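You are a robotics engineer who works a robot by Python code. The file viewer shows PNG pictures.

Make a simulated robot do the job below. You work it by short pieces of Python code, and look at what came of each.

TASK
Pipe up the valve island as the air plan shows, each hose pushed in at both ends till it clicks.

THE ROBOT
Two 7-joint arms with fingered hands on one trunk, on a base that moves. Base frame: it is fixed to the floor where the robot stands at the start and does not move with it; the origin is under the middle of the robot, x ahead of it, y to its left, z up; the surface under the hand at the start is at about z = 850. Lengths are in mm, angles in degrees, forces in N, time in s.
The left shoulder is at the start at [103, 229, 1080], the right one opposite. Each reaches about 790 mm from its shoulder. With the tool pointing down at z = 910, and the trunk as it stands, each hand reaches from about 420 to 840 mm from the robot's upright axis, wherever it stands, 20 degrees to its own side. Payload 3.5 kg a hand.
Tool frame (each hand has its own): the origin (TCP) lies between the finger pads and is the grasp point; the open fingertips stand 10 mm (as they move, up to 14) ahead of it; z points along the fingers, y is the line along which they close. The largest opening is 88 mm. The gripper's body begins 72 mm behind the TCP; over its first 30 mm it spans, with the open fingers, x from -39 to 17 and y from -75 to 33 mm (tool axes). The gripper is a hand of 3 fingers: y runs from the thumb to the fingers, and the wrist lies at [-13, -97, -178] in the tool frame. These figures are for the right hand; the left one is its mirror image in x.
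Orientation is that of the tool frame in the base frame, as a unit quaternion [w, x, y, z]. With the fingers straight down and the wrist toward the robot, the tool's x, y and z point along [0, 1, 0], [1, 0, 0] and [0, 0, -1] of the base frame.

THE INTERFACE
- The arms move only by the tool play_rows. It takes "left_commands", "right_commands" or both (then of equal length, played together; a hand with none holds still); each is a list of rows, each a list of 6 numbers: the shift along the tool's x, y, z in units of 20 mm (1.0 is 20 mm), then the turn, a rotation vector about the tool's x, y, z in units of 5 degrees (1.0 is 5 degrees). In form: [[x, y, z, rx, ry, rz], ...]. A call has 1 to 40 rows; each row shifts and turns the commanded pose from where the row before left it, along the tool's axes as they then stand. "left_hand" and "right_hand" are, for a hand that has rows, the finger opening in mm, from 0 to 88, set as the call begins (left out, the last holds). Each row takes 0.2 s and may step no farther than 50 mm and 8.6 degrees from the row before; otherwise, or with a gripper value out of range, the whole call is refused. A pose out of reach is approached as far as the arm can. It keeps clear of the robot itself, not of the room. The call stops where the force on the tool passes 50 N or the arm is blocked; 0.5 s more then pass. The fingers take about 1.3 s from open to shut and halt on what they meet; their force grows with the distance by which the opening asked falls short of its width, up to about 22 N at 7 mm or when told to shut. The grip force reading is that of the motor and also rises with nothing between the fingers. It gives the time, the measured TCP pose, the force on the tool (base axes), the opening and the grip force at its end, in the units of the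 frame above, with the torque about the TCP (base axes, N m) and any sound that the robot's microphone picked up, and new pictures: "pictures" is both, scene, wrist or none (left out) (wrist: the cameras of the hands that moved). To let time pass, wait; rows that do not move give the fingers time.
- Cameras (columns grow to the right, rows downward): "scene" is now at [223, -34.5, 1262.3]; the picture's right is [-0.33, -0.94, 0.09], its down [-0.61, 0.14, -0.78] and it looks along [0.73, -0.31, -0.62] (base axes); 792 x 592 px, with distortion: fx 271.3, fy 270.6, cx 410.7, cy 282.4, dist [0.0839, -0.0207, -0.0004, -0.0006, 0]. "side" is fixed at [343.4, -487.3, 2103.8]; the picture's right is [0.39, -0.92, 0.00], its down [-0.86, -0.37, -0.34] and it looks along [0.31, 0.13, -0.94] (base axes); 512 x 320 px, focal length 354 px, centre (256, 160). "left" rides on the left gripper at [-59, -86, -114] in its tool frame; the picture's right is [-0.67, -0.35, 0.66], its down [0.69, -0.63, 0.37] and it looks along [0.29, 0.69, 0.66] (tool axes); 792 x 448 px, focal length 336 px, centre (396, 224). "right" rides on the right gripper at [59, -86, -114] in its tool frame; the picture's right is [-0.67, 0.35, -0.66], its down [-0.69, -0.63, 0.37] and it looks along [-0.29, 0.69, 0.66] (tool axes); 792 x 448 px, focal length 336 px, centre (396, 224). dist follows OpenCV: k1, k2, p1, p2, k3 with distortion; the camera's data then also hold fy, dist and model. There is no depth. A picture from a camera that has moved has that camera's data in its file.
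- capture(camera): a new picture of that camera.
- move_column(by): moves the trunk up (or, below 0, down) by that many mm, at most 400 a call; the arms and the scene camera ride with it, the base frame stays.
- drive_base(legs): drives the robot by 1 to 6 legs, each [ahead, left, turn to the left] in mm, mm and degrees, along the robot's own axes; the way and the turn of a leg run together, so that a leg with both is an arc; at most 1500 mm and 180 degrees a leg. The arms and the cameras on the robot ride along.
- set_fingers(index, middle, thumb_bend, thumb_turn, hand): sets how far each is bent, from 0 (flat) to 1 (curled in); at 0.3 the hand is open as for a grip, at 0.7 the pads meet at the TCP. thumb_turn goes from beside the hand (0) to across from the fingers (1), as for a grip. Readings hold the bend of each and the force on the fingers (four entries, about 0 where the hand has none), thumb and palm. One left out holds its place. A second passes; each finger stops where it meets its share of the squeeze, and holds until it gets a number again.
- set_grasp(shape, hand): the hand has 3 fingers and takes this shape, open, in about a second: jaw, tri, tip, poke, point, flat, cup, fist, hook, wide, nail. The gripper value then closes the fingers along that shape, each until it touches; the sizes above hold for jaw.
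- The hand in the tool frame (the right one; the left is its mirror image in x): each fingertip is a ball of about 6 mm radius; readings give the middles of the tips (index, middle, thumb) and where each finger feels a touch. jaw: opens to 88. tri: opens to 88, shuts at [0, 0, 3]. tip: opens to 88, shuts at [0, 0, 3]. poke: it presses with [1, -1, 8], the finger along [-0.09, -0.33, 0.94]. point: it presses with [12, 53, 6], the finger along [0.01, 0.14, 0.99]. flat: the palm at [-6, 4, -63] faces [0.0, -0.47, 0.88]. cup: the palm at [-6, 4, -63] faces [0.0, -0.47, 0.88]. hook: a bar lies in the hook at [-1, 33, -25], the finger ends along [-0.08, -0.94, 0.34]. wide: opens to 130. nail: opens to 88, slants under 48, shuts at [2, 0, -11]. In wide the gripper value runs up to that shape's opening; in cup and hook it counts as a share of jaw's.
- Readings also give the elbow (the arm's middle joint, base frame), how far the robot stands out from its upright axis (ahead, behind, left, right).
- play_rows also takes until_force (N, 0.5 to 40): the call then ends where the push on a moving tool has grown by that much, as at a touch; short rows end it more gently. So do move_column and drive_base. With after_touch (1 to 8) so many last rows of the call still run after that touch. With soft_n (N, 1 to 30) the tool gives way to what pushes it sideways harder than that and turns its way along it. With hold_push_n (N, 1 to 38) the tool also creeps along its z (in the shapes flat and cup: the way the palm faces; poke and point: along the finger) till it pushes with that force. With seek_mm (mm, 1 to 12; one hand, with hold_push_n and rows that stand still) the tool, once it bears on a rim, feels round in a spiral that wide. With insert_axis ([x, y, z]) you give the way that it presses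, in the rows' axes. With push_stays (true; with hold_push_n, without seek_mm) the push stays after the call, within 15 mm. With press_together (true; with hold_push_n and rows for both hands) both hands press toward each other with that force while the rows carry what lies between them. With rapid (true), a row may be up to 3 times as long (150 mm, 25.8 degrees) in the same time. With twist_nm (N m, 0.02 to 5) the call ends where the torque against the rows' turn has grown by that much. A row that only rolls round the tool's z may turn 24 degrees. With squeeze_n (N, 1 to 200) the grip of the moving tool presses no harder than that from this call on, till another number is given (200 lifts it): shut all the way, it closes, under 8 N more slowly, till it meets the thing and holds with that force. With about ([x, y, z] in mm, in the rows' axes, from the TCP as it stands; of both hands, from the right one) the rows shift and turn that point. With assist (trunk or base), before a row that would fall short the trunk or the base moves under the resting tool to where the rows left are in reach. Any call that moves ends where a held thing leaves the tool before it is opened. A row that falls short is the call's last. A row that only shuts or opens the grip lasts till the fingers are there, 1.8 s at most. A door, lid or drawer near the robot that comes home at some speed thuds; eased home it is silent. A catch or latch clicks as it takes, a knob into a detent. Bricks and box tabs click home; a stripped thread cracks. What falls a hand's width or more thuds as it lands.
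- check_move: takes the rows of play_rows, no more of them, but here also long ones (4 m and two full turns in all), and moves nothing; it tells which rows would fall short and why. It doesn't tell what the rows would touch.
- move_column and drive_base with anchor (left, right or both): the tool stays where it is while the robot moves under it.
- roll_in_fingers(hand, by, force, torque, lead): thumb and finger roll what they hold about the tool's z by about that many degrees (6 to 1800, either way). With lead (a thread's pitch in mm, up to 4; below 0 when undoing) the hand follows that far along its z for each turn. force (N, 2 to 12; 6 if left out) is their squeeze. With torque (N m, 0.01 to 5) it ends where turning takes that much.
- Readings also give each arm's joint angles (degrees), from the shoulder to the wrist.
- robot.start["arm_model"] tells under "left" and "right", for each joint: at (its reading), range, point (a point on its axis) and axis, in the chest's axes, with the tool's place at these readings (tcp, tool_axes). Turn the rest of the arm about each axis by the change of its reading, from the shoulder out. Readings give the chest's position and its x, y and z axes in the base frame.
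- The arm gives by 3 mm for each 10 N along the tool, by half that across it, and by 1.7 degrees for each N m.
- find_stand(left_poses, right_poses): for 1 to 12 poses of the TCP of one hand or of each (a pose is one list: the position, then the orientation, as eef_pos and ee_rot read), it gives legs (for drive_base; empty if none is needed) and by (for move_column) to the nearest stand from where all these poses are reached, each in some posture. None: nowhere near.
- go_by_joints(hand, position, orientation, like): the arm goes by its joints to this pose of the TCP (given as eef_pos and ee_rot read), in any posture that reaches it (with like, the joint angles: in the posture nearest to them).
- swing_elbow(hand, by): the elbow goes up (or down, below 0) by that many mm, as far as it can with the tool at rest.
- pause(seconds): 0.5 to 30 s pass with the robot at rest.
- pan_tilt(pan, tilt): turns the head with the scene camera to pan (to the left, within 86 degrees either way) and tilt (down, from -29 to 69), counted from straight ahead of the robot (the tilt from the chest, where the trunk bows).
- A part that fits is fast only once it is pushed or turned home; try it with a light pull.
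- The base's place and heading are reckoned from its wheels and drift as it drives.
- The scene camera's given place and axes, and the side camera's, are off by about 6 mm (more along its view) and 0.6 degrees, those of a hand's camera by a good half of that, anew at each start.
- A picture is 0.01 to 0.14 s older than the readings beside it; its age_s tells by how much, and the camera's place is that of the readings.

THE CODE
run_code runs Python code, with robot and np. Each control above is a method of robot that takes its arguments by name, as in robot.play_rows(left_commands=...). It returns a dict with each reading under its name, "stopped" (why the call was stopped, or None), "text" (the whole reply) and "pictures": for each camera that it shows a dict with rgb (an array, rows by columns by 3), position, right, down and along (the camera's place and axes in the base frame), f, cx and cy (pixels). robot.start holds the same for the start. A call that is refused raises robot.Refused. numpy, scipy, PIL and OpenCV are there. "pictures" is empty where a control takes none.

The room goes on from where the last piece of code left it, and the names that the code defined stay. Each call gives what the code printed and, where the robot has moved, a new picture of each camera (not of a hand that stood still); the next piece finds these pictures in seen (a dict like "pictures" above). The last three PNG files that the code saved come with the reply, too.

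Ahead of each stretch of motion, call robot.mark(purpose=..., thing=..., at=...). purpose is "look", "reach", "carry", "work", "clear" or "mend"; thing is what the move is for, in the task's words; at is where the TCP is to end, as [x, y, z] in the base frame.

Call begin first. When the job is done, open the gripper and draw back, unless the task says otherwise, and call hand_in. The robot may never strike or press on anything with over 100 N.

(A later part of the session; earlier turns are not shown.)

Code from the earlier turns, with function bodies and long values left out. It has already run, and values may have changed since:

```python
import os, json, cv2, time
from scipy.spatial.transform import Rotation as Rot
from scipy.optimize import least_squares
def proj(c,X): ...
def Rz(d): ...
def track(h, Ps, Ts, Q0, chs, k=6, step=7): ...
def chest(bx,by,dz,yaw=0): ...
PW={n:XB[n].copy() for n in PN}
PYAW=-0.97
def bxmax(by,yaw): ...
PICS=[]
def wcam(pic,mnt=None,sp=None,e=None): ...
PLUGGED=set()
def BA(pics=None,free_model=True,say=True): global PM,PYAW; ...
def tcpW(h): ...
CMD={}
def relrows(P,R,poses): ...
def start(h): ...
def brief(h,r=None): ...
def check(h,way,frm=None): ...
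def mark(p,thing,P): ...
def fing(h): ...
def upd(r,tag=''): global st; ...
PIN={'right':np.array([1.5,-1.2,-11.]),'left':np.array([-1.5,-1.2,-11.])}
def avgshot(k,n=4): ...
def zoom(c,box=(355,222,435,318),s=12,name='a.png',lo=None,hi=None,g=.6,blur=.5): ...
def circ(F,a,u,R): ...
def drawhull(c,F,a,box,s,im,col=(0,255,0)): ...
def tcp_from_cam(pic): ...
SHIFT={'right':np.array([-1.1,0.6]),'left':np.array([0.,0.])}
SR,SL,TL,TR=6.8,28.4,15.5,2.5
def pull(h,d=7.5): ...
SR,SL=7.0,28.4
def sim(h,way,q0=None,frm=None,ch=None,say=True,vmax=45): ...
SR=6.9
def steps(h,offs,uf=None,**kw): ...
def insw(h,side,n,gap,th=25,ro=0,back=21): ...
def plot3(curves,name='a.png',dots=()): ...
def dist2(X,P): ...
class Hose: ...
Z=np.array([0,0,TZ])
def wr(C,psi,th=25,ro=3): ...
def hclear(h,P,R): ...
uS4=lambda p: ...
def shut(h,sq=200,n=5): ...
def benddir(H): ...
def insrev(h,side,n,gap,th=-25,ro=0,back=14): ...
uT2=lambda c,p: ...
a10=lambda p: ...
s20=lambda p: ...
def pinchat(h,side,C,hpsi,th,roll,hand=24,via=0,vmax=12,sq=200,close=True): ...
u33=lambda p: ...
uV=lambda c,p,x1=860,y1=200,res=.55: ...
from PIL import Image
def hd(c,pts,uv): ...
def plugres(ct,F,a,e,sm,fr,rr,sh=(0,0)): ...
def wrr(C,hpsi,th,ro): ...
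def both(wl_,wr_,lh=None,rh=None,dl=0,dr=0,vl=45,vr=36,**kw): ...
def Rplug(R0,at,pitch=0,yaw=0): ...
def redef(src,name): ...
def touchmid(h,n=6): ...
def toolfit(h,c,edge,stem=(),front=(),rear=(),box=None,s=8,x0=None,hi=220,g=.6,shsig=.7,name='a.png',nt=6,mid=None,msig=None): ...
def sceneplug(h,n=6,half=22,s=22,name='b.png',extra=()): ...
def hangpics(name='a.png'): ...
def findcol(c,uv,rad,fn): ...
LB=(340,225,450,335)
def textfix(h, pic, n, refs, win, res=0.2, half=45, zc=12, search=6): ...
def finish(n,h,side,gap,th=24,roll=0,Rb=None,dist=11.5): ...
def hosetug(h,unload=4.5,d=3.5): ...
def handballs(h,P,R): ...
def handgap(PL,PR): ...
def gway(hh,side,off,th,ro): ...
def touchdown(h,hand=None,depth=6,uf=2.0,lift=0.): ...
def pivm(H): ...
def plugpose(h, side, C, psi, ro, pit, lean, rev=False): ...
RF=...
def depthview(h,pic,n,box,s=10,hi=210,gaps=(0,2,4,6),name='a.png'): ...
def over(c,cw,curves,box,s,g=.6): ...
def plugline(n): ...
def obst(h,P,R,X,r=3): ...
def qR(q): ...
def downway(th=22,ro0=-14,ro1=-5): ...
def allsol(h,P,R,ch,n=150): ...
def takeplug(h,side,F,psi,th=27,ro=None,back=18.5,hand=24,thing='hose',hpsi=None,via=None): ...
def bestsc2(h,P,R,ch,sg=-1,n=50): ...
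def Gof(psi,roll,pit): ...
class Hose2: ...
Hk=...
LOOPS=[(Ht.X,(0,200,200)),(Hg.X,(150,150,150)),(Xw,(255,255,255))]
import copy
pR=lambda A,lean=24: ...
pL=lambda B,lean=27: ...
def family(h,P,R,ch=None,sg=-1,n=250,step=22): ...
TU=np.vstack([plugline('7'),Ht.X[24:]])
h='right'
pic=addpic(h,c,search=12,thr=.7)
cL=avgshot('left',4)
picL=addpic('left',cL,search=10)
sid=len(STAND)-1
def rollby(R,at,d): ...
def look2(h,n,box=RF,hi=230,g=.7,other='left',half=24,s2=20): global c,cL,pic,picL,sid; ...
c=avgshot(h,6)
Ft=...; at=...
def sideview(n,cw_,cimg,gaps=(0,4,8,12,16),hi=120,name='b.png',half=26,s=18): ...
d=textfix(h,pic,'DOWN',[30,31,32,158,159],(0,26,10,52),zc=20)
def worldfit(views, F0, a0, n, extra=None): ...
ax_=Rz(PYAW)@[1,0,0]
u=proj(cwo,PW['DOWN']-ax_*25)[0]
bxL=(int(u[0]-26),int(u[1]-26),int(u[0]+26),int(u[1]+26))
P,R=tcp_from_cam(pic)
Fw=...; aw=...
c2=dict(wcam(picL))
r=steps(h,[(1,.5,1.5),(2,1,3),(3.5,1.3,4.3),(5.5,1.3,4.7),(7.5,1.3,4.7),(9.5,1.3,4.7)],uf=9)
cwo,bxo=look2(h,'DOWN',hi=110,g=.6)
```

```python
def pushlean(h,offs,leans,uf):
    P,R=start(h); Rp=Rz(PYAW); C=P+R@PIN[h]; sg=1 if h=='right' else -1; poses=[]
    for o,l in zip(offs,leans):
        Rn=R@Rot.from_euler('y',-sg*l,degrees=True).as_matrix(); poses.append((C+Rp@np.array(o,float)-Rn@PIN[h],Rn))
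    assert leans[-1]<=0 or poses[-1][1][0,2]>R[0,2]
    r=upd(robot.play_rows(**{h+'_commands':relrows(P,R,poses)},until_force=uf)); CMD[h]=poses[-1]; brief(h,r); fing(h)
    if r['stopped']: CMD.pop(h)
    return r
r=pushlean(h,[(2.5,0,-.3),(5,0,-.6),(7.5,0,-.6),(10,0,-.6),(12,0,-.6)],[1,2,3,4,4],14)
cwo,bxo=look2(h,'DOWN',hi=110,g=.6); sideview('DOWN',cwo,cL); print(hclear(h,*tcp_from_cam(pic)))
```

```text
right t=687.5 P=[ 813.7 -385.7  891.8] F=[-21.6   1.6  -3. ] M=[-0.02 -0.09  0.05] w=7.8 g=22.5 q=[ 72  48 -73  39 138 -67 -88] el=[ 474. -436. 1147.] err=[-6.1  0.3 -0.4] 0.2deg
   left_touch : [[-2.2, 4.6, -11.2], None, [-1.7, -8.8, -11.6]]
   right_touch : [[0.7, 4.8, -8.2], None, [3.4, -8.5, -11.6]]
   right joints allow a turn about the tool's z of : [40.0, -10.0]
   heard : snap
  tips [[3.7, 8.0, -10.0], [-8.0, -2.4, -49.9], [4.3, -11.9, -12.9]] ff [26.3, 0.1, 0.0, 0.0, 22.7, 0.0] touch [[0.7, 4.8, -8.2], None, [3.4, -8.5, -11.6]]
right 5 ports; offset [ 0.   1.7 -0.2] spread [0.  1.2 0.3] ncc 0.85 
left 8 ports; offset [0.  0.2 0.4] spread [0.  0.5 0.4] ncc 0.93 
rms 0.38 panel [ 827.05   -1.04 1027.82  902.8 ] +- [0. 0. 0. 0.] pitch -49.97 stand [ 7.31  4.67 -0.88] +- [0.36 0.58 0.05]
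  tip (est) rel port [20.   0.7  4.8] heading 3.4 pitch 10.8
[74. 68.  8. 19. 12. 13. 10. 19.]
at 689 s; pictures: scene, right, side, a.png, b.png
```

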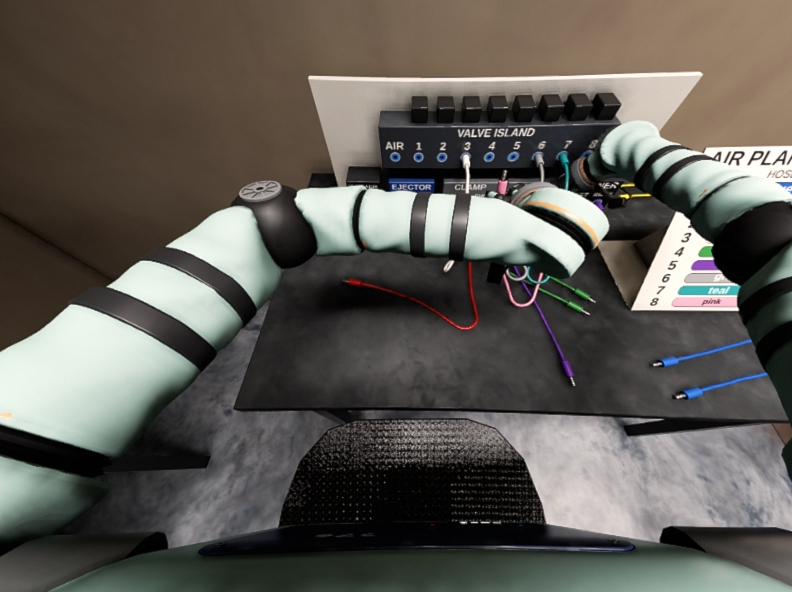

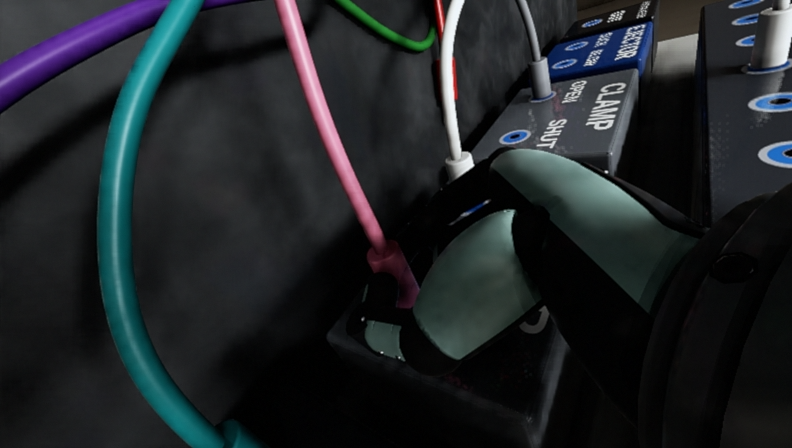

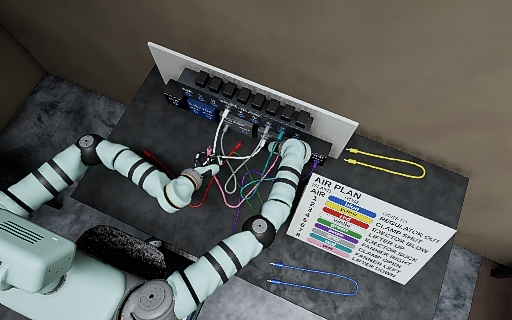

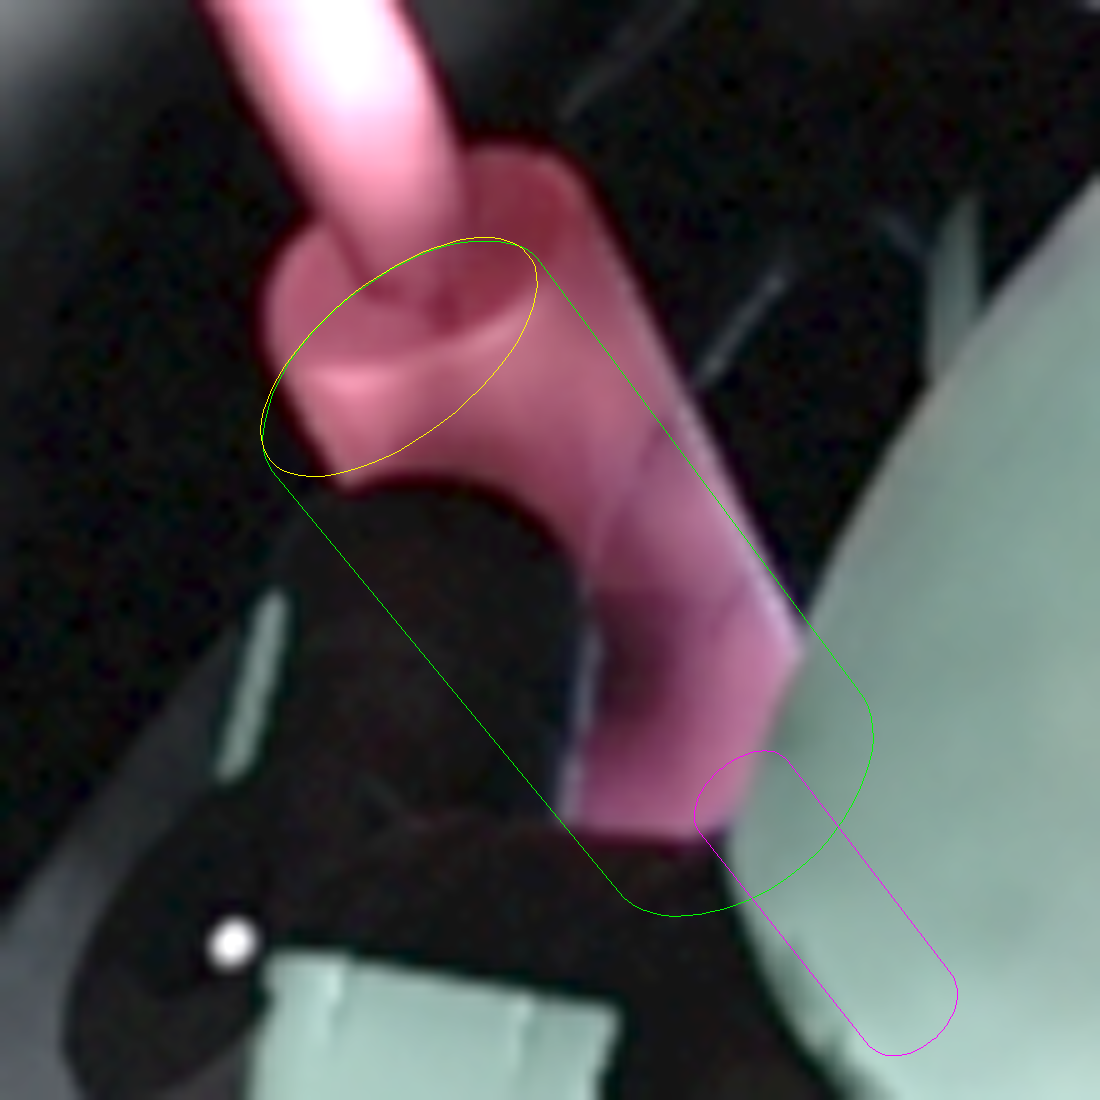

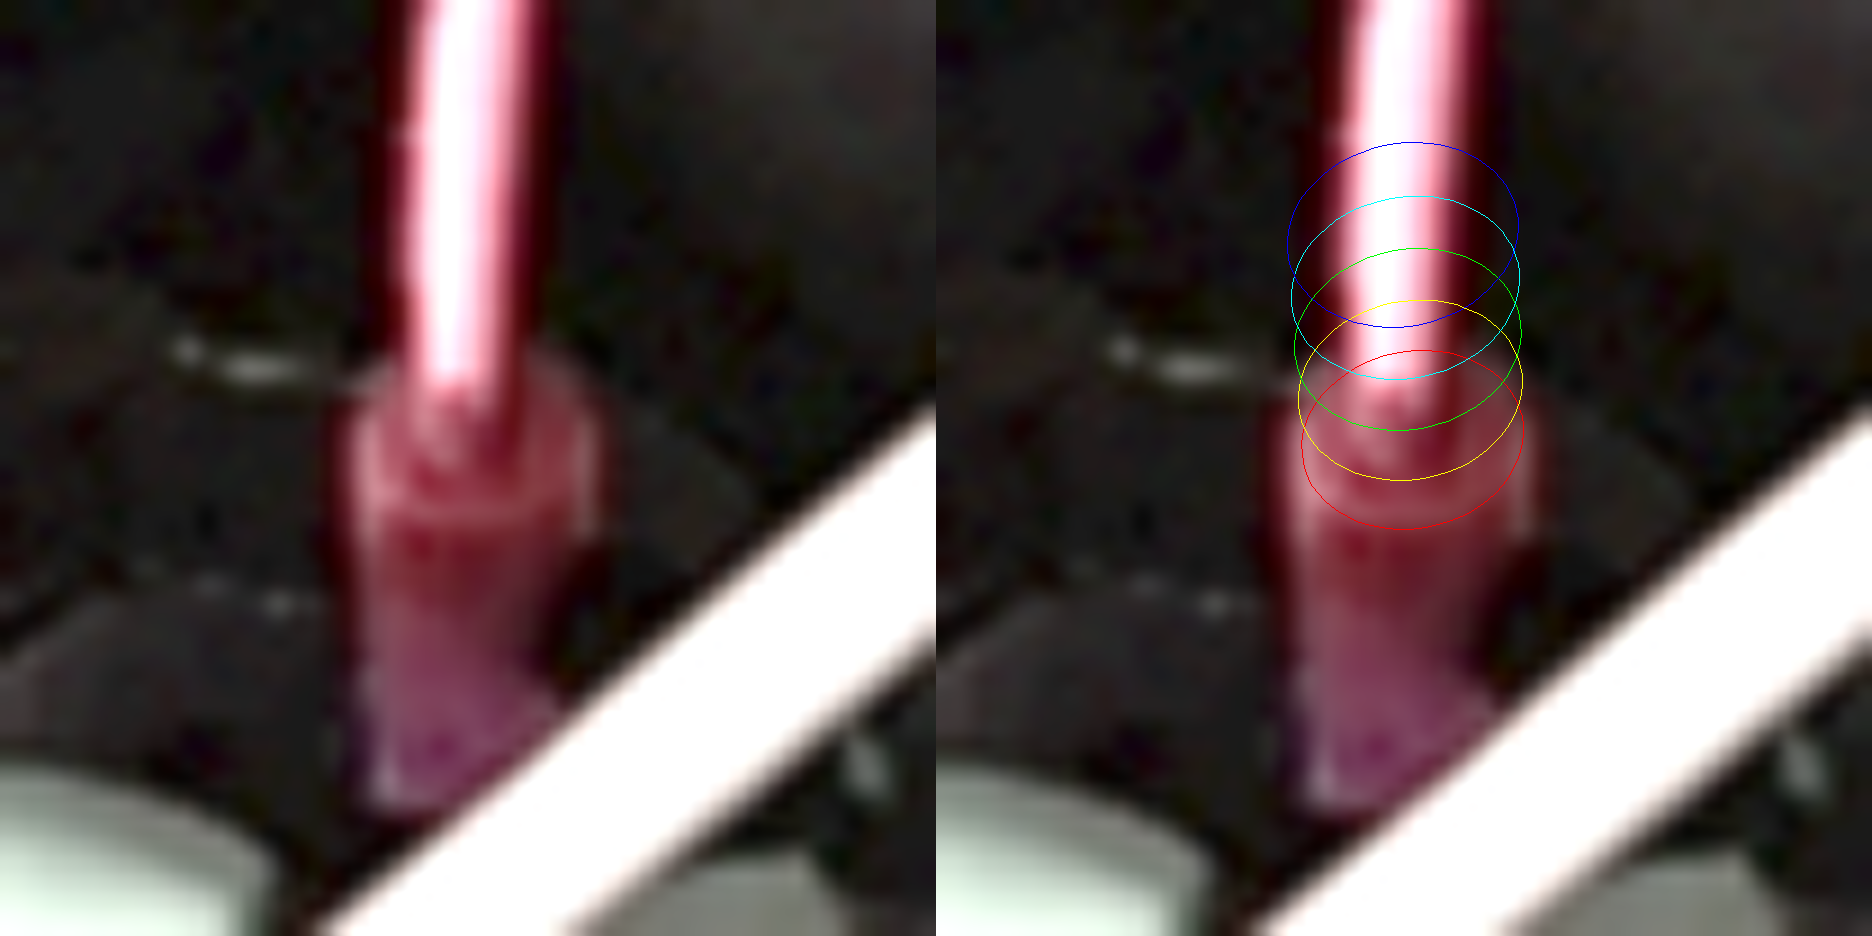

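```python
r=pull(h,14)
cwo,bxo=look2(h,'DOWN',hi=110,g=.6); sideview('DOWN',cwo,cL); zoom(c,RF,3,'a.png')
```

```text
right t=690.3 P=[ 811.1 -386.6  891.7] F=[10.4 -0.9 -0.2] M=[ 0.04  0.09 -0.05] w=6.4 g=22.3 q=[ 72  52 -73  47 136 -64 -85] el=[ 464. -457. 1152.] err=[ 8.5 -1.  -0.2] 0.5deg
   left_touch : [[-3.1, 5.1, -11.0], None, [-2.6, -8.7, -11.8]]
   right_touch : [[1.7, 5.7, -10.1], None, [0.5, -7.7, -11.3]]
   right joints allow a turn about the tool's z of : [40.0, -20.0]
  tips [[3.7, 8.0, -10.0], [-8.0, -2.4, -49.9], [0.8, -11.6, -11.7]] ff [18.8, 0.1, 0.0, 0.1, 20.3, 0.0] touch [[1.7, 5.7, -10.1], None, [0.5, -7.7, -11.3]]
right 7 ports; offset [ 0.1  4.5 -0.1] spread [0.  1.9 1.1] ncc 0.8 
left 8 ports; offset [ 0.   0.3 -0.6] spread [0.  0.6 0.5] ncc 0.95 
rms 0.42 panel [ 827.05   -1.04 1027.82  902.8 ] +- [0. 0. 0. 0.] pitch -49.97 stand [ 7.18  4.28 -0.87] +- [0.36 0.56 0.05]
  tip (est) rel port [12.4 -0.1  5. ] heading 3.1 pitch 10.8
at 692 s; pictures: scene, right, side, b.png, a.png
```

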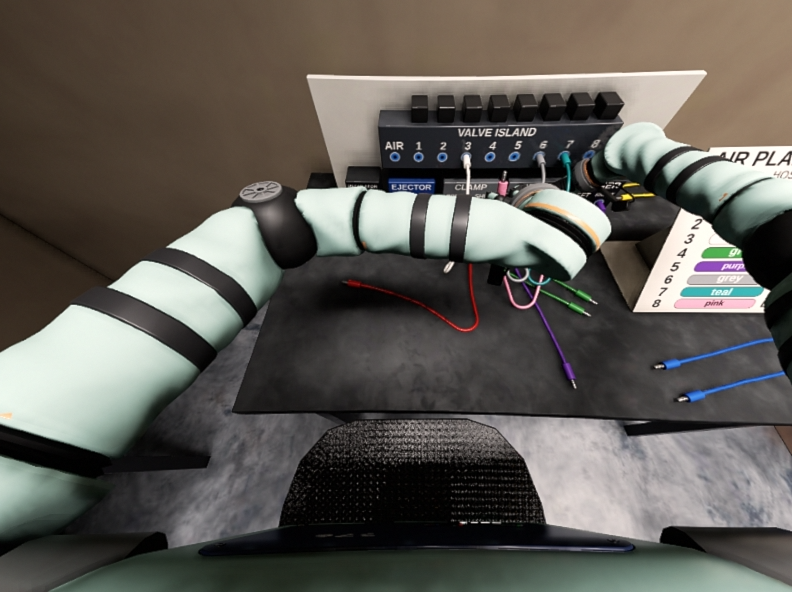

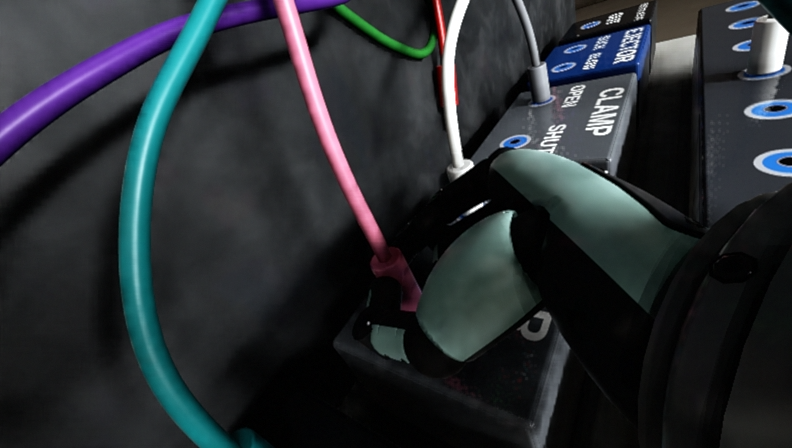

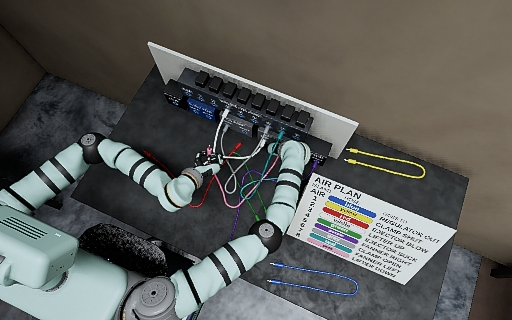

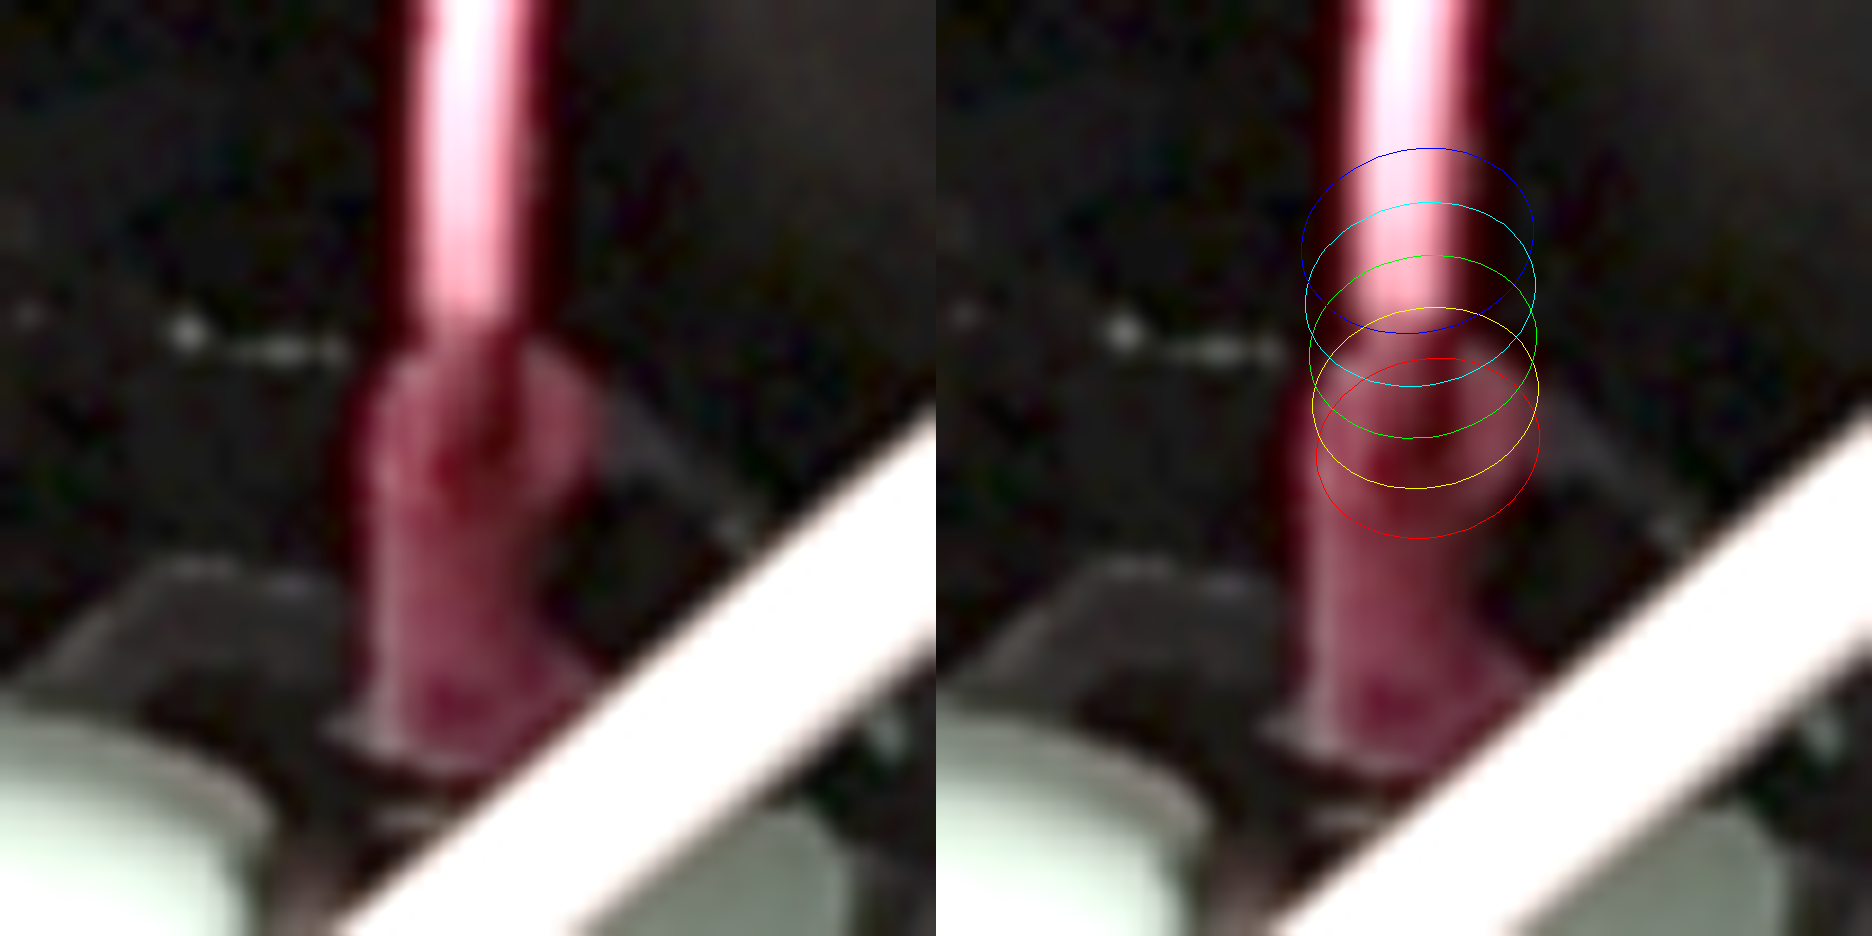

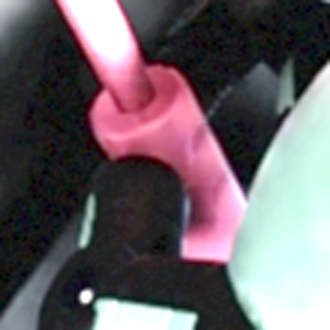

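```python
PLUGGED.add('DOWN')
def upline(n): return np.vstack([plugline(n),[PW[n]+[-45,0,-3],PW[n]+[-65,0,-10],PW[n]+[-85,0,-22]]])
for hh,side in (('right',1),('left',-1)):
  for th in (24,):
    for ro in (-30,-25,-20,-15,-10,0,10,15,20,25,30):
        P_,R_=insw(hh,side,'SHUT',-15.5,th,ro,back=19)
        print(hh,th,ro,{n:obst(hh,P_,R_,upline(n),5) for n in '23456'},'UP',obst(hh,P_,R_,plugline('UP'),7),'OPEN',obst(hh,P_,R_,plugline('OPEN'),7))
```

```text
right 24 -30 {'2': np.float64(65.0), '3': np.float64(16.0), '4': np.float64(-19.0), '5': np.float64(2.0), '6': np.float64(33.0)} UP 54.0 OPEN 11.0
right 24 -25 {'2': np.float64(73.0), '3': np.float64(25.0), '4': np.float64(-17.0), '5': np.float64(-7.0), '6': np.float64(26.0)} UP 50.0 OPEN 13.0
right 24 -20 {'2': np.float64(79.0), '3': np.float64(33.0), '4': np.float64(-11.0), '5': np.float64(-15.0), '6': np.float64(19.0)} UP 46.0 OPEN 16.0
right 24 -15 {'2': np.float64(80.0), '3': np.float64(42.0), '4': np.float64(-4.0), '5': np.float64(-17.0), '6': np.float64(15.0)} UP 43.0 OPEN 18.0
right 24 -10 {'2': np.float64(82.0), '3': np.float64(51.0), '4': np.float64(5.0), '5': np.float64(-20.0), '6': np.float64(8.0)} UP 39.0 OPEN 22.0
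right 24 0 {'2': np.float64(88.0), '3': np.float64(53.0), '4': np.float64(23.0), '5': np.float64(-10.0), '6': np.float64(-16.0)} UP 31.0 OPEN 28.0
right 24 10 {'2': np.float64(95.0), '3': np.float64(57.0), '4': np.float64(38.0), '5': np.float64(3.0), '6': np.float64(-35.0)} UP 25.0 OPEN 35.0
right 24 15 {'2': np.float64(100.0), '3': np.float64(60.0), '4': np.float64(38.0), '5': np.float64(11.0), '6': np.float64(-26.0)} UP 22.0 OPEN 39.0
right 24 20 {'2': np.float64(104.0), '3': np.float64(64.0), '4': np.float64(39.0), '5': np.float64(19.0), '6': np.float64(-14.0)} UP 19.0 OPEN 43.0
right 24 25 {'2': np.float64(108.0), '3': np.float64(68.0), '4': np.float64(41.0), '5': np.float64(28.0), '6': np.float64(-1.0)} UP 17.0 OPEN 46.0
right 24 30 {'2': np.float64(110.0), '3': np.float64(72.0), '4': np.float64(43.0), '5': np.float64(36.0), '6': np.float64(9.0)} UP 16.0 OPEN 50.0
left 24 -30 {'2': np.float64(0.0), '3': np.float64(27.0), '4': np.float64(40.0), '5': np.float64(60.0), '6': np.float64(97.0)} UP 58.0 OPEN 6.0
left 24 -25 {'2': np.float64(-10.0), '3': np.float64(19.0), '4': np.float64(38.0), '5': np.float64(56.0), '6': np.float64(94.0)} UP 55.0 OPEN 8.0
left 24 -20 {'2': np.float64(-20.0), '3': np.float64(11.0), '4': np.float64(38.0), '5': np.float64(52.0), '6': np.float64(89.0)} UP 51.0 OPEN 10.0
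left 24 -15 {'2': np.float64(-26.0), '3': np.float64(2.0), '4': np.float64(34.0), '5': np.float64(49.0), '6': np.float64(85.0)} UP 47.0 OPEN 13.0
left 24 -10 {'2': np.float64(-24.0), '3': np.float64(-9.0), '4': np.float64(25.0), '5': np.float64(47.0), '6': np.float64(81.0)} UP 44.0 OPEN 16.0
left 24 0 {'2': np.float64(-7.0), '3': np.float64(-24.0), '4': np.float64(7.0), '5': np.float64(44.0), '6': np.float64(74.0)} UP 37.0 OPEN 23.0
left 24 10 {'2': np.float64(19.0), '3': np.float64(-17.0), '4': np.float64(-9.0), '5': np.float64(34.0), '6': np.float64(69.0)} UP 30.0 OPEN 31.0
left 24 15 {'2': np.float64(28.0), '3': np.float64(-10.0), '4': np.float64(-16.0), '5': np.float64(25.0), '6': np.float64(68.0)} UP 27.0 OPEN 34.0
left 24 20 {'2': np.float64(34.0), '3': np.float64(-1.0), '4': np.float64(-19.0), '5': np.float64(16.0), '6': np.float64(64.0)} UP 25.0 OPEN 38.0
left 24 25 {'2': np.float64(41.0), '3': np.float64(4.0), '4': np.float64(-17.0), '5': np.float64(7.0), '6': np.float64(55.0)} UP 23.0 OPEN 42.0
left 24 30 {'2': np.float64(49.0), '3': np.float64(8.0), '4': np.float64(-12.0), '5': np.float64(-1.0), '6': np.float64(46.0)} UP 21.0 OPEN 46.0
at 692 s; pictures: none, as the robot has not moved
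```

```python
h='left'; c=avgshot(h,4); zoom(c,LB,10,'a.png',hi=200,g=.7)
PL,RL=start('left')
for yaw in (0,-15,-30):
    for by in (-250,-330,-410,-490):
        bx=min(160,bxmax(by,yaw)); ch=chest(bx,by,125,yaw)
        print(yaw,by,round(bx),'anch',bestsc2('left',PL,RL,ch),[ (ro,bestsc2('left',*insw('left',-1,'8',-16,20,ro,19),ch)) for ro in (20,35,50)])
```

```text
0 -250 158 anch 17 [(20, -99), (35, -99), (50, -99)]
0 -330 157 anch 8 [(20, -99), (35, -99), (50, -99)]
0 -410 155 anch 6 [(20, 8), (35, -99), (50, -99)]
0 -490 154 anch 12 [(20, 27), (35, 18), (50, -3)]
-15 -250 143 anch 7 [(20, -99), (35, -99), (50, -99)]
-15 -330 141 anch 3 [(20, 23), (35, -8), (50, -99)]
-15 -410 140 anch 3 [(20, 41), (35, 31), (50, 17)]
-15 -490 138 anch 5 [(20, 43), (35, 45), (50, 38)]
-30 -250 131 anch -99 [(20, 31), (35, 9), (50, -99)]
-30 -330 129 anch -99 [(20, 49), (35, 30), (50, 25)]
-30 -410 128 anch -99 [(20, 40), (35, 54), (50, 34)]
-30 -490 126 anch -99 [(20, 59), (35, 33), (50, 49)]
at 692 s; pictures: a.png
```

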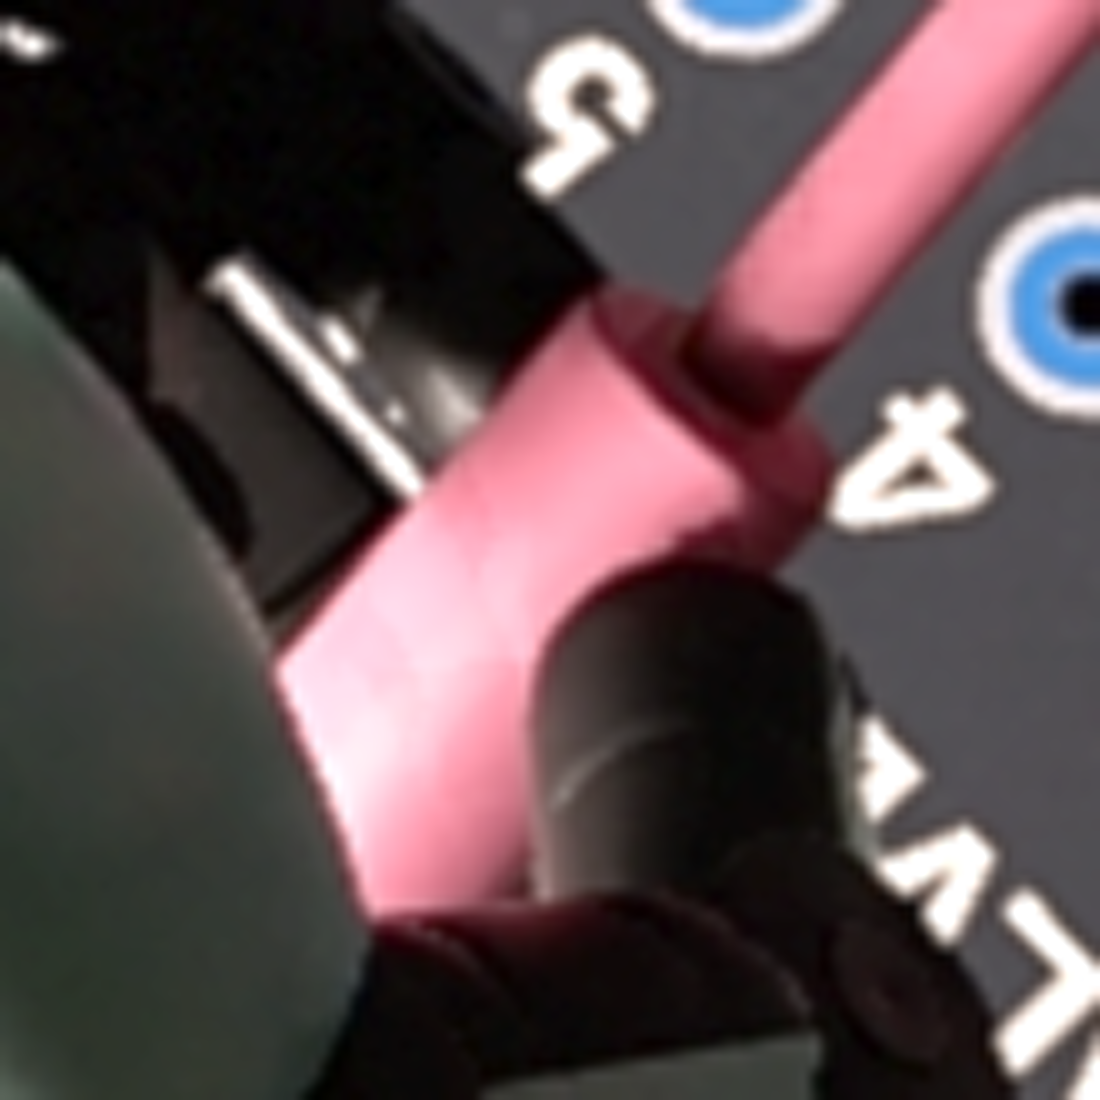

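```python
Ft,at=toolfit(h,c,[(560,322),(495,395),(420,490),(350,578),(278,658),(812,525),(778,570)],rear=[(590,300),(620,285),(670,305),(795,425),(833,470),(610,345),(660,395),(725,460),(790,505)],box=LB,s=10,x0=(np.array([16,-2,-7.]),np.array([.97,0,.2])),hi=200,g=.7,nt=3)
P,R=start(h); a=R@at; print('plug heading',np.degrees(np.arctan2(a[1],a[0])),'pitch',np.degrees(np.arcsin(a[2])))
Hk2=copy.deepcopy(Hk); A_=(805,-385,52,-1,-8,0)
cur=[]
for B in [(645,-200,232,12,18,60),(690,-330,250,0,25,55),(730,-425,215,0,35,35),(765,-425,180,-1,35,10),(805,-425,177,-1,35,0)]:
    print(B,Hk2.go(A_,B),benddir(Hk2) if hasattr(Hk2,'M') else ''); cur.append((Hk2.X.copy(),(255,150,200)))
plot3(cur+LOOPS,'b.png')
```

```text
front [ 17.   -4.2 -11. ] axis [ 0.99 -0.12  0.01] +- [0.8 0.7] lean 0.3 yaw -6.7 shift/bias [-0.1 -0.1 -0.2] tip [ 32.4  -6.1 -11. ] +- [0.4 0.6 0.7]
  res [ 0.3  0.9 -0.1 -1.  -0.1 -0.6  0.4 -0.1  0.3  0.8 -1.1  0.3 -0.1 -1.2  0.2  1.5 -0.2 -0.1  0.   0.2 -0.3 -0.4  0.2 -0.3] pinch behind front 19.4 mid [ -2.2  -1.9 -11.3] 3
plug heading 7.694346728804286 pitch 69.39737947557694
(645, -200, 232, 12, 18, 60) mA [  5.  -6. -17.] mB [-3. -8. 19.] apex [ 558. -302.    3.] zmin 2 (array([-11. , -16.6,   5.4]), 72)
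(690, -330, 250, 0, 25, 55) mA [ 6. -5. -3.] mB [ -2. -10.   4.] apex [ 550. -334.   23.] zmin 18 (array([ -0.4, -11. ,  -2.3]), -78)
(730, -425, 215, 0, 35, 35) mA [ 6. -8. 12.] mB [ -1. -16.   6.] apex [ 551. -432.   22.] zmin 15 (array([  1.6, -16.9,  -4. ]), -77)
(765, -425, 180, -1, 35, 10) mA [ 6. -8. 12.] mB [ -1. -25.  13.] apex [ 550. -429.   32.] zmin 23 (array([ -0.6, -27.6,  -4.1]), -82)
(805, -425, 177, -1, 35, 0) mA [ 7. -3. 14.] mB [ -1. -21.  14.] apex [ 557. -439.   89.] zmin 51 (array([ -1.1, -25.3,  -1.1]), -87)
at 692 s; pictures: a.png, b.png
```

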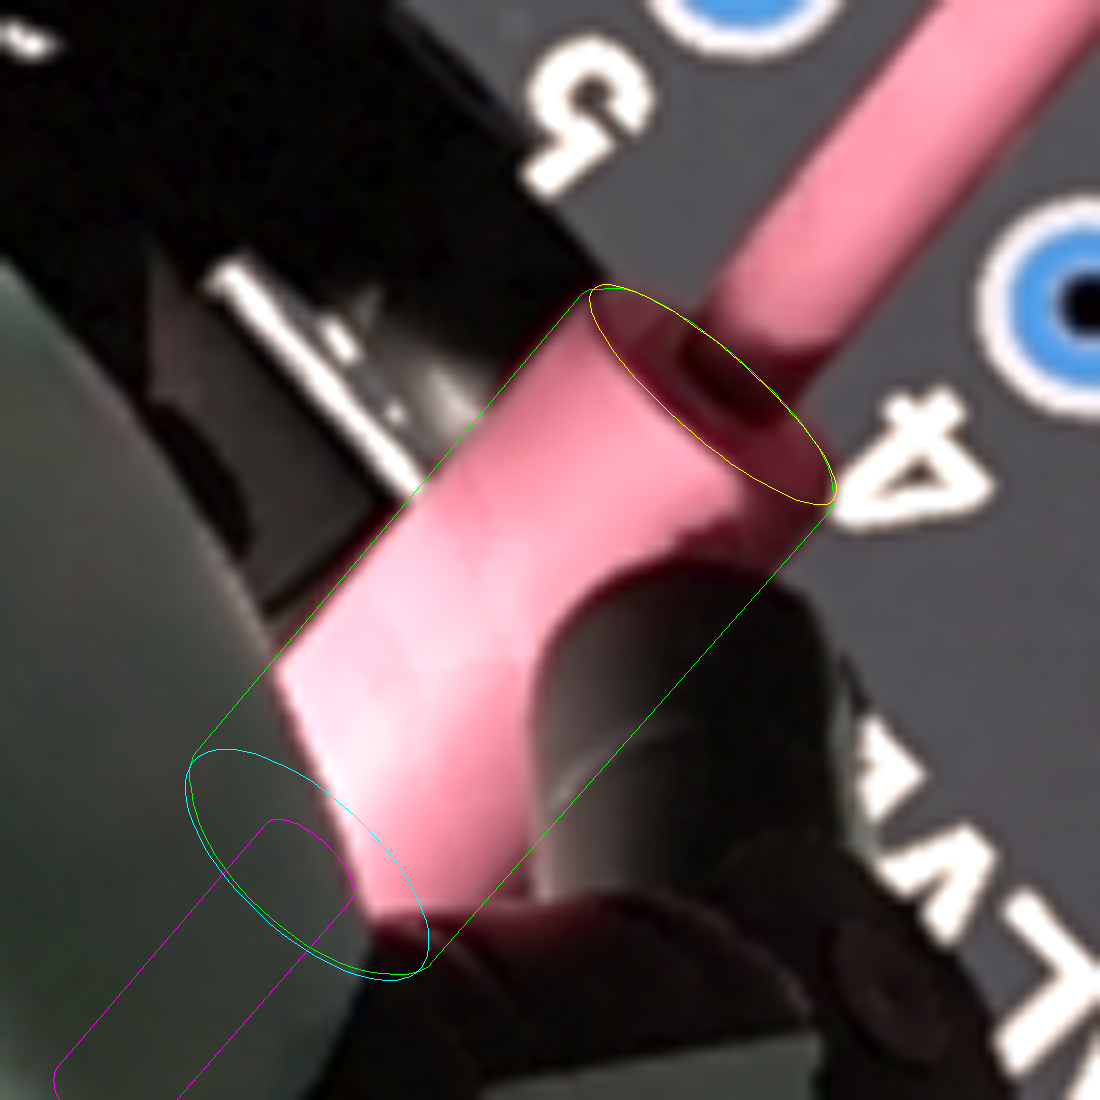

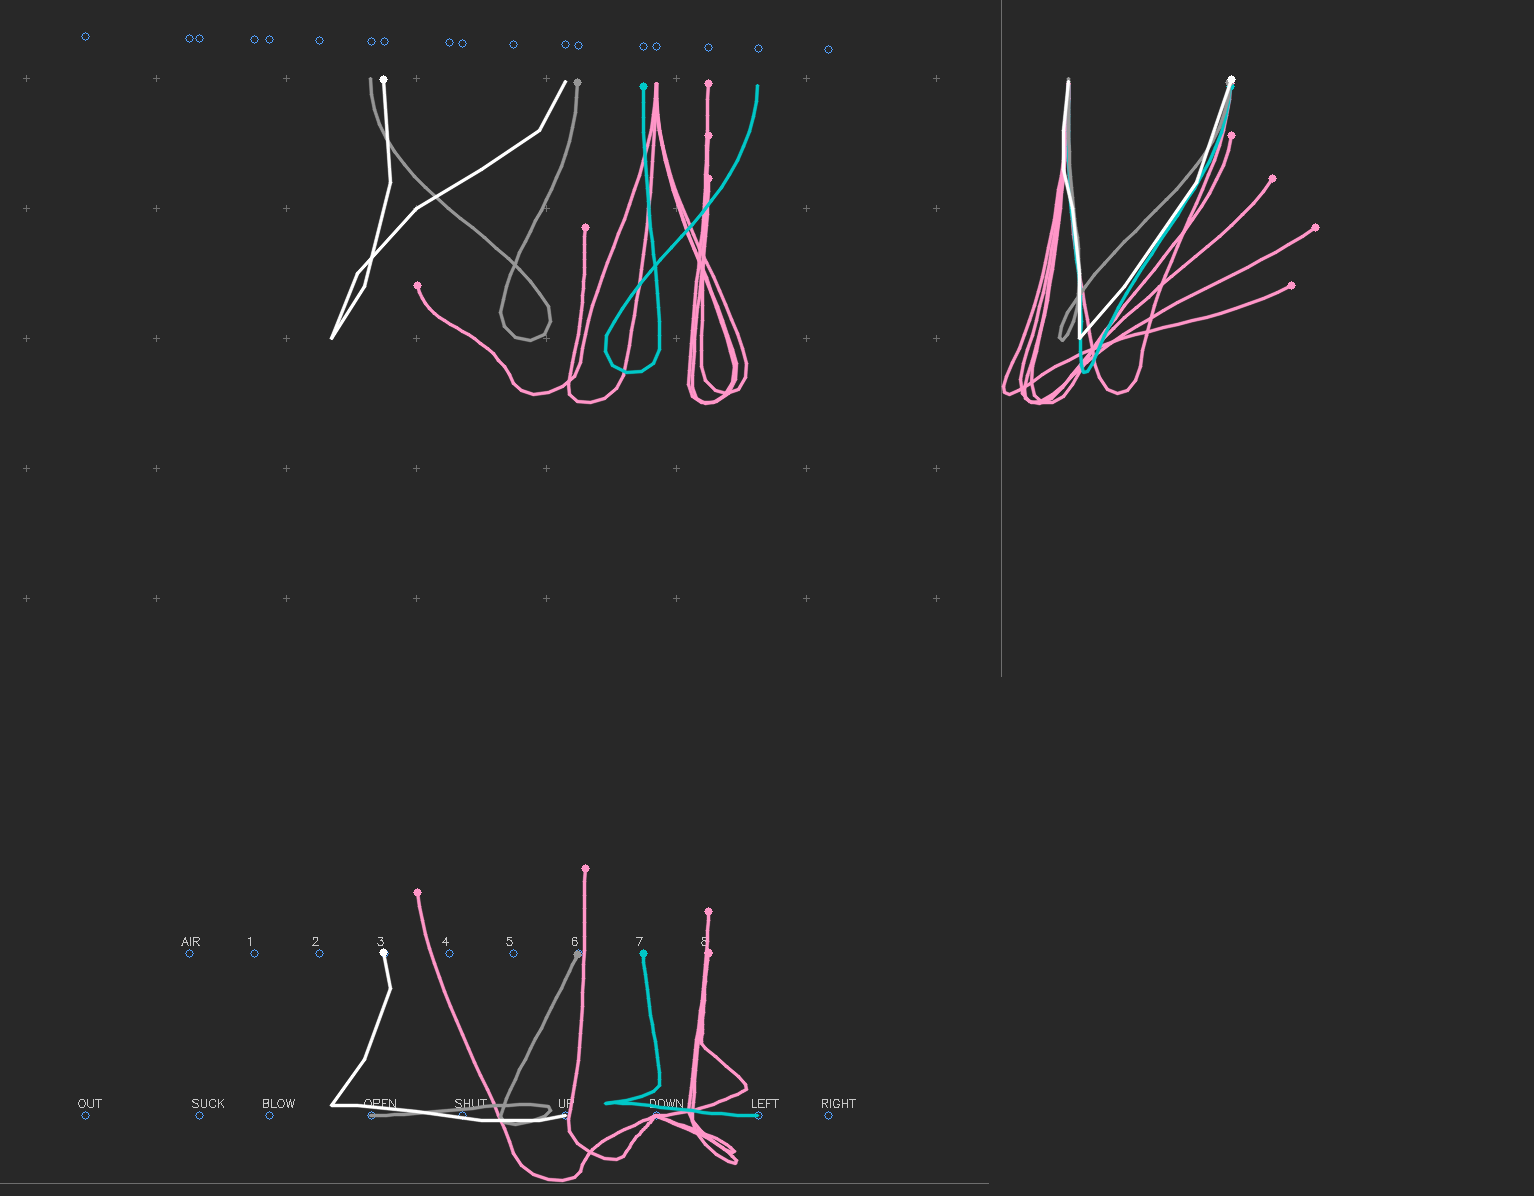

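```python
def simdrive(h,P,R,q0,b0,b1,dz=128,n=14,say=True):
    q=np.array(q0,float)[None]; out=[]
    for t in np.linspace(0,1,n):
        b=np.array(b0)+(np.array(b1)-b0)*t; ch=chest(b[0],b[1],dz,b[2]); QQ,S=track(h,[P,P],[R,R],q,ch); q=QQ[:,-1]; out.append(int(S.min()))
    if say: print('drive scores',out,q[0].round())
    return q[0],min(out)
def pL0(B,lean=0): return plugpose('left',-1,B[:3],B[3],B[4],B[5],lean)
for B in [(740,-250,280,5,20,65),(740,-220,280,5,35,62),(750,-260,290,-10,10,62)]:
    w=pL0(B); q,o=sim('left',[w],say=False); print(B,q.round(),np.round(o[0]),'wrist',(handballs('left',*w)[0][7]-Z).round())
    for b1 in ((152,-620,0),(138,-540,-15)):
        q2,_=simdrive('left',*w,q,(160,-53,0),b1); ch=chest(b1[0],b1[1],128,b1[2])
        way=[pL0((745,-360,265,0,55,50)),pL0((755,-420,215,0,68,28)),pL0((772,-425,180,0,66,8)),pL0((806,-425,177,0,65,0),-5)]
        sim('left',way,q0=q2,frm=w,ch=ch)
```

```text
(740, -250, 280, 5, 20, 65) [113.   2. -88.  60.  62. -73.  28.] [25. 99.] wrist [ 572. -232.  373.]
drive scores [24, 33, 42, 50, 44, 38, 34, 30, 28, 27, 27, 29, 31, 35] [ 105.   94. -108.  108.   45.  -19.   -8.]
0 q [ 112   61 -105  103   78  -83   19] minscore 33 lim 33 arm 173 hand 65 body 274
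1 q [ 103   38  -95   73  103 -108   11] minscore 49 lim 49 arm 71 hand 15 body 240
2 q [  98   23  -91   40  116 -114  -14] minscore 20 lim 20 arm 40 hand 15 body 218
3 q [  98    5  -40    9   63 -123  -32] minscore -174 lim -11 arm 42 hand 26 body 169
drive scores [24, 34, 42, 51, 44, 38, 32, 27, 23, 21, 19, 19, 19, 21] [ 118.  110. -121.  123.   40.  -35.    6.]
0 q [ 116   70 -111  111   84  -93   32] minscore 20 lim 20 arm 172 hand 65 body 274
1 q [ 104   48 -100   81  111 -114   24] minscore 42 lim 42 arm 72 hand 15 body 258
2 q [  95   38  -91   55  122 -121    4] minscore 35 lim 35 arm 47 hand 15 body 248
3 q [  87   19  -44   19   90 -140  -10] minscore -132 lim -1 arm 19 hand 14 body 220
(740, -220, 280, 5, 35, 62) [114.  -4. -87.  49.  74. -88.  27.] [19. 89.] wrist [ 580. -251.  383.]
drive scores [18, 29, 38, 46, 49, 43, 38, 35, 32, 31, 31, 32, 34, 37] [ 38.  53.   0. 106.  62. -87. -38.]
0 q [  54   13   -2  101   34 -130  -30] minscore 34 lim 34 arm 111 hand 65 body 194
1 q [  65   -1   -1   72   23 -141  -24] minscore 22 lim 22 arm 25 hand 15 body 175
2 q [  81   -6   28   40   -1 -130  -40] minscore 9 lim 16 arm 9 hand 15 body 171
3 q [  82   -2   37   32    7 -145  -26] minscore -191 lim -3 arm 6 hand 22 body 190
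drive scores [18, 29, 39, 47, 49, 43, 37, 32, 28, 25, 23, 22, 22, 24] [ 19.  86.  -1. 120.  62. -77.  -7.]
0 q [  60   55  -33  110   80 -141   25] minscore 23 lim 23 arm 139 hand 65 body 279
1 q [  87   46  -72   81  107 -137   31] minscore 21 lim 21 arm 56 hand 15 body 269
2 q [  96   38  -92   55  122 -120    3] minscore 35 lim 35 arm 48 hand 15 body 248
3 q [  90   24  -64   24  106 -132  -10] minscore -116 lim 4 arm 46 hand 13 body 227
(750, -260, 290, -10, 10, 62) [112.  13. -89.  67.  59. -41.   5.] [ 33. 107.] wrist [ 611. -169.  388.]
drive scores [35, 44, 52, 51, 46, 42, 40, 38, 38, 39, 41, 44, 49, 55] [ 41.  54.   6.  89. 109. -83. -79.]
0 q [  54   15   -4  101   37 -131  -27] minscore 33 lim 33 arm 112 hand 65 body 201
1 q [  65   -1    0   72   22 -141  -25] minscore 22 lim 22 arm 25 hand 15 body 173
2 q [  81   -7   29   40   -2 -129  -40] minscore 9 lim 16 arm 9 hand 15 body 170
3 q [  78    5   14   38   37 -154  -10] minscore -195 lim -15 arm 28 hand 24 body 191
drive scores [35, 44, 53, 50, 45, 40, 36, 34, 31, 30, 31, 32, 34, 38] [  5.  97.   4. 105. 122. -31. -86.]
0 q [  66   61  -43  110   82 -134   27] minscore 25 lim 25 arm 146 hand 65 body 279
1 q [  93   48  -81   81  108 -129   29] minscore 29 lim 29 arm 62 hand 15 body 266
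2 q [  96   38  -91   55  122 -120    3] minscore 35 lim 35 arm 47 hand 15 body 248
3 q [  88   19  -46   17   90 -139  -12] minscore -129 lim -3 arm 22 hand 13 body 219
at 692 s; pictures: none, as the robot has not moved
```

```python
h='right'; P,R=tcpW(h); P=P+[1,0,0]; CMD[h]=(P-[3,0,0],R)
wayR=[(P-R[:,2]*20+[-4,0,0],R),wr((770,-408,100),0,24,-20),wr((735,-432,165),0,26,-20),wr((700,-435,270),0,35,-15),wr((640,-450,390),0,40,-5)]
sim(h,wayR); 
for w in wayR: print(hclear(h,*w),obst(h,*w,TU))
wayL=[pL0((738,-240,282,3,22,65))]; sim('left',wayL)
print(check('right',wayR),check('left',wayL),[handgap(wayL[-1],w) for w in wayR], min(obst('left',*wayL[0],X_) for X_,_ in LOOPS))
```

```text
0 q [ 77  56 -84  52 143 -59 -86] minscore 14 lim 21 arm 14 hand 24 body 289
1 q [ 82  65 -90  67 134 -57 -78] minscore 19 lim 22 arm 19 hand 26 body 293
2 q [ 74  76 -69  80 126 -69 -68] minscore 35 lim 35 arm 48 hand 15 body 306
3 q [ 55  81 -30  91 127 -84 -60] minscore 37 lim 37 arm 104 hand 37 body 317
4 q [  48   72   10   92  140 -119  -37] minscore 24 lim 24 arm 183 hand 69 body 321
[60. 84. 24. 31. 30. 29. 26. 34.] -5.0
[27. 54. 49. 56. 53. 54. 50. 24.] -4.0
[28. 33. 38. 73. 90. 89. 61. 45.] 14.0
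[104. 109.  90.  91.  99. 102.  48. 141.] 122.0
[218. 228. 206. 198. 190. 175. 155. 261.] 263.0
0 q [113   4 -88  63  63 -75  28] minscore 27 lim 27 arm 265 hand 102 body 122
('every row is in reach', 9) ('every row is in reach', 3) [np.float64(109.0), np.float64(100.0), np.float64(109.0), np.float64(90.0), np.float64(144.0)] 118.0
at 692 s; pictures: scene, side
```

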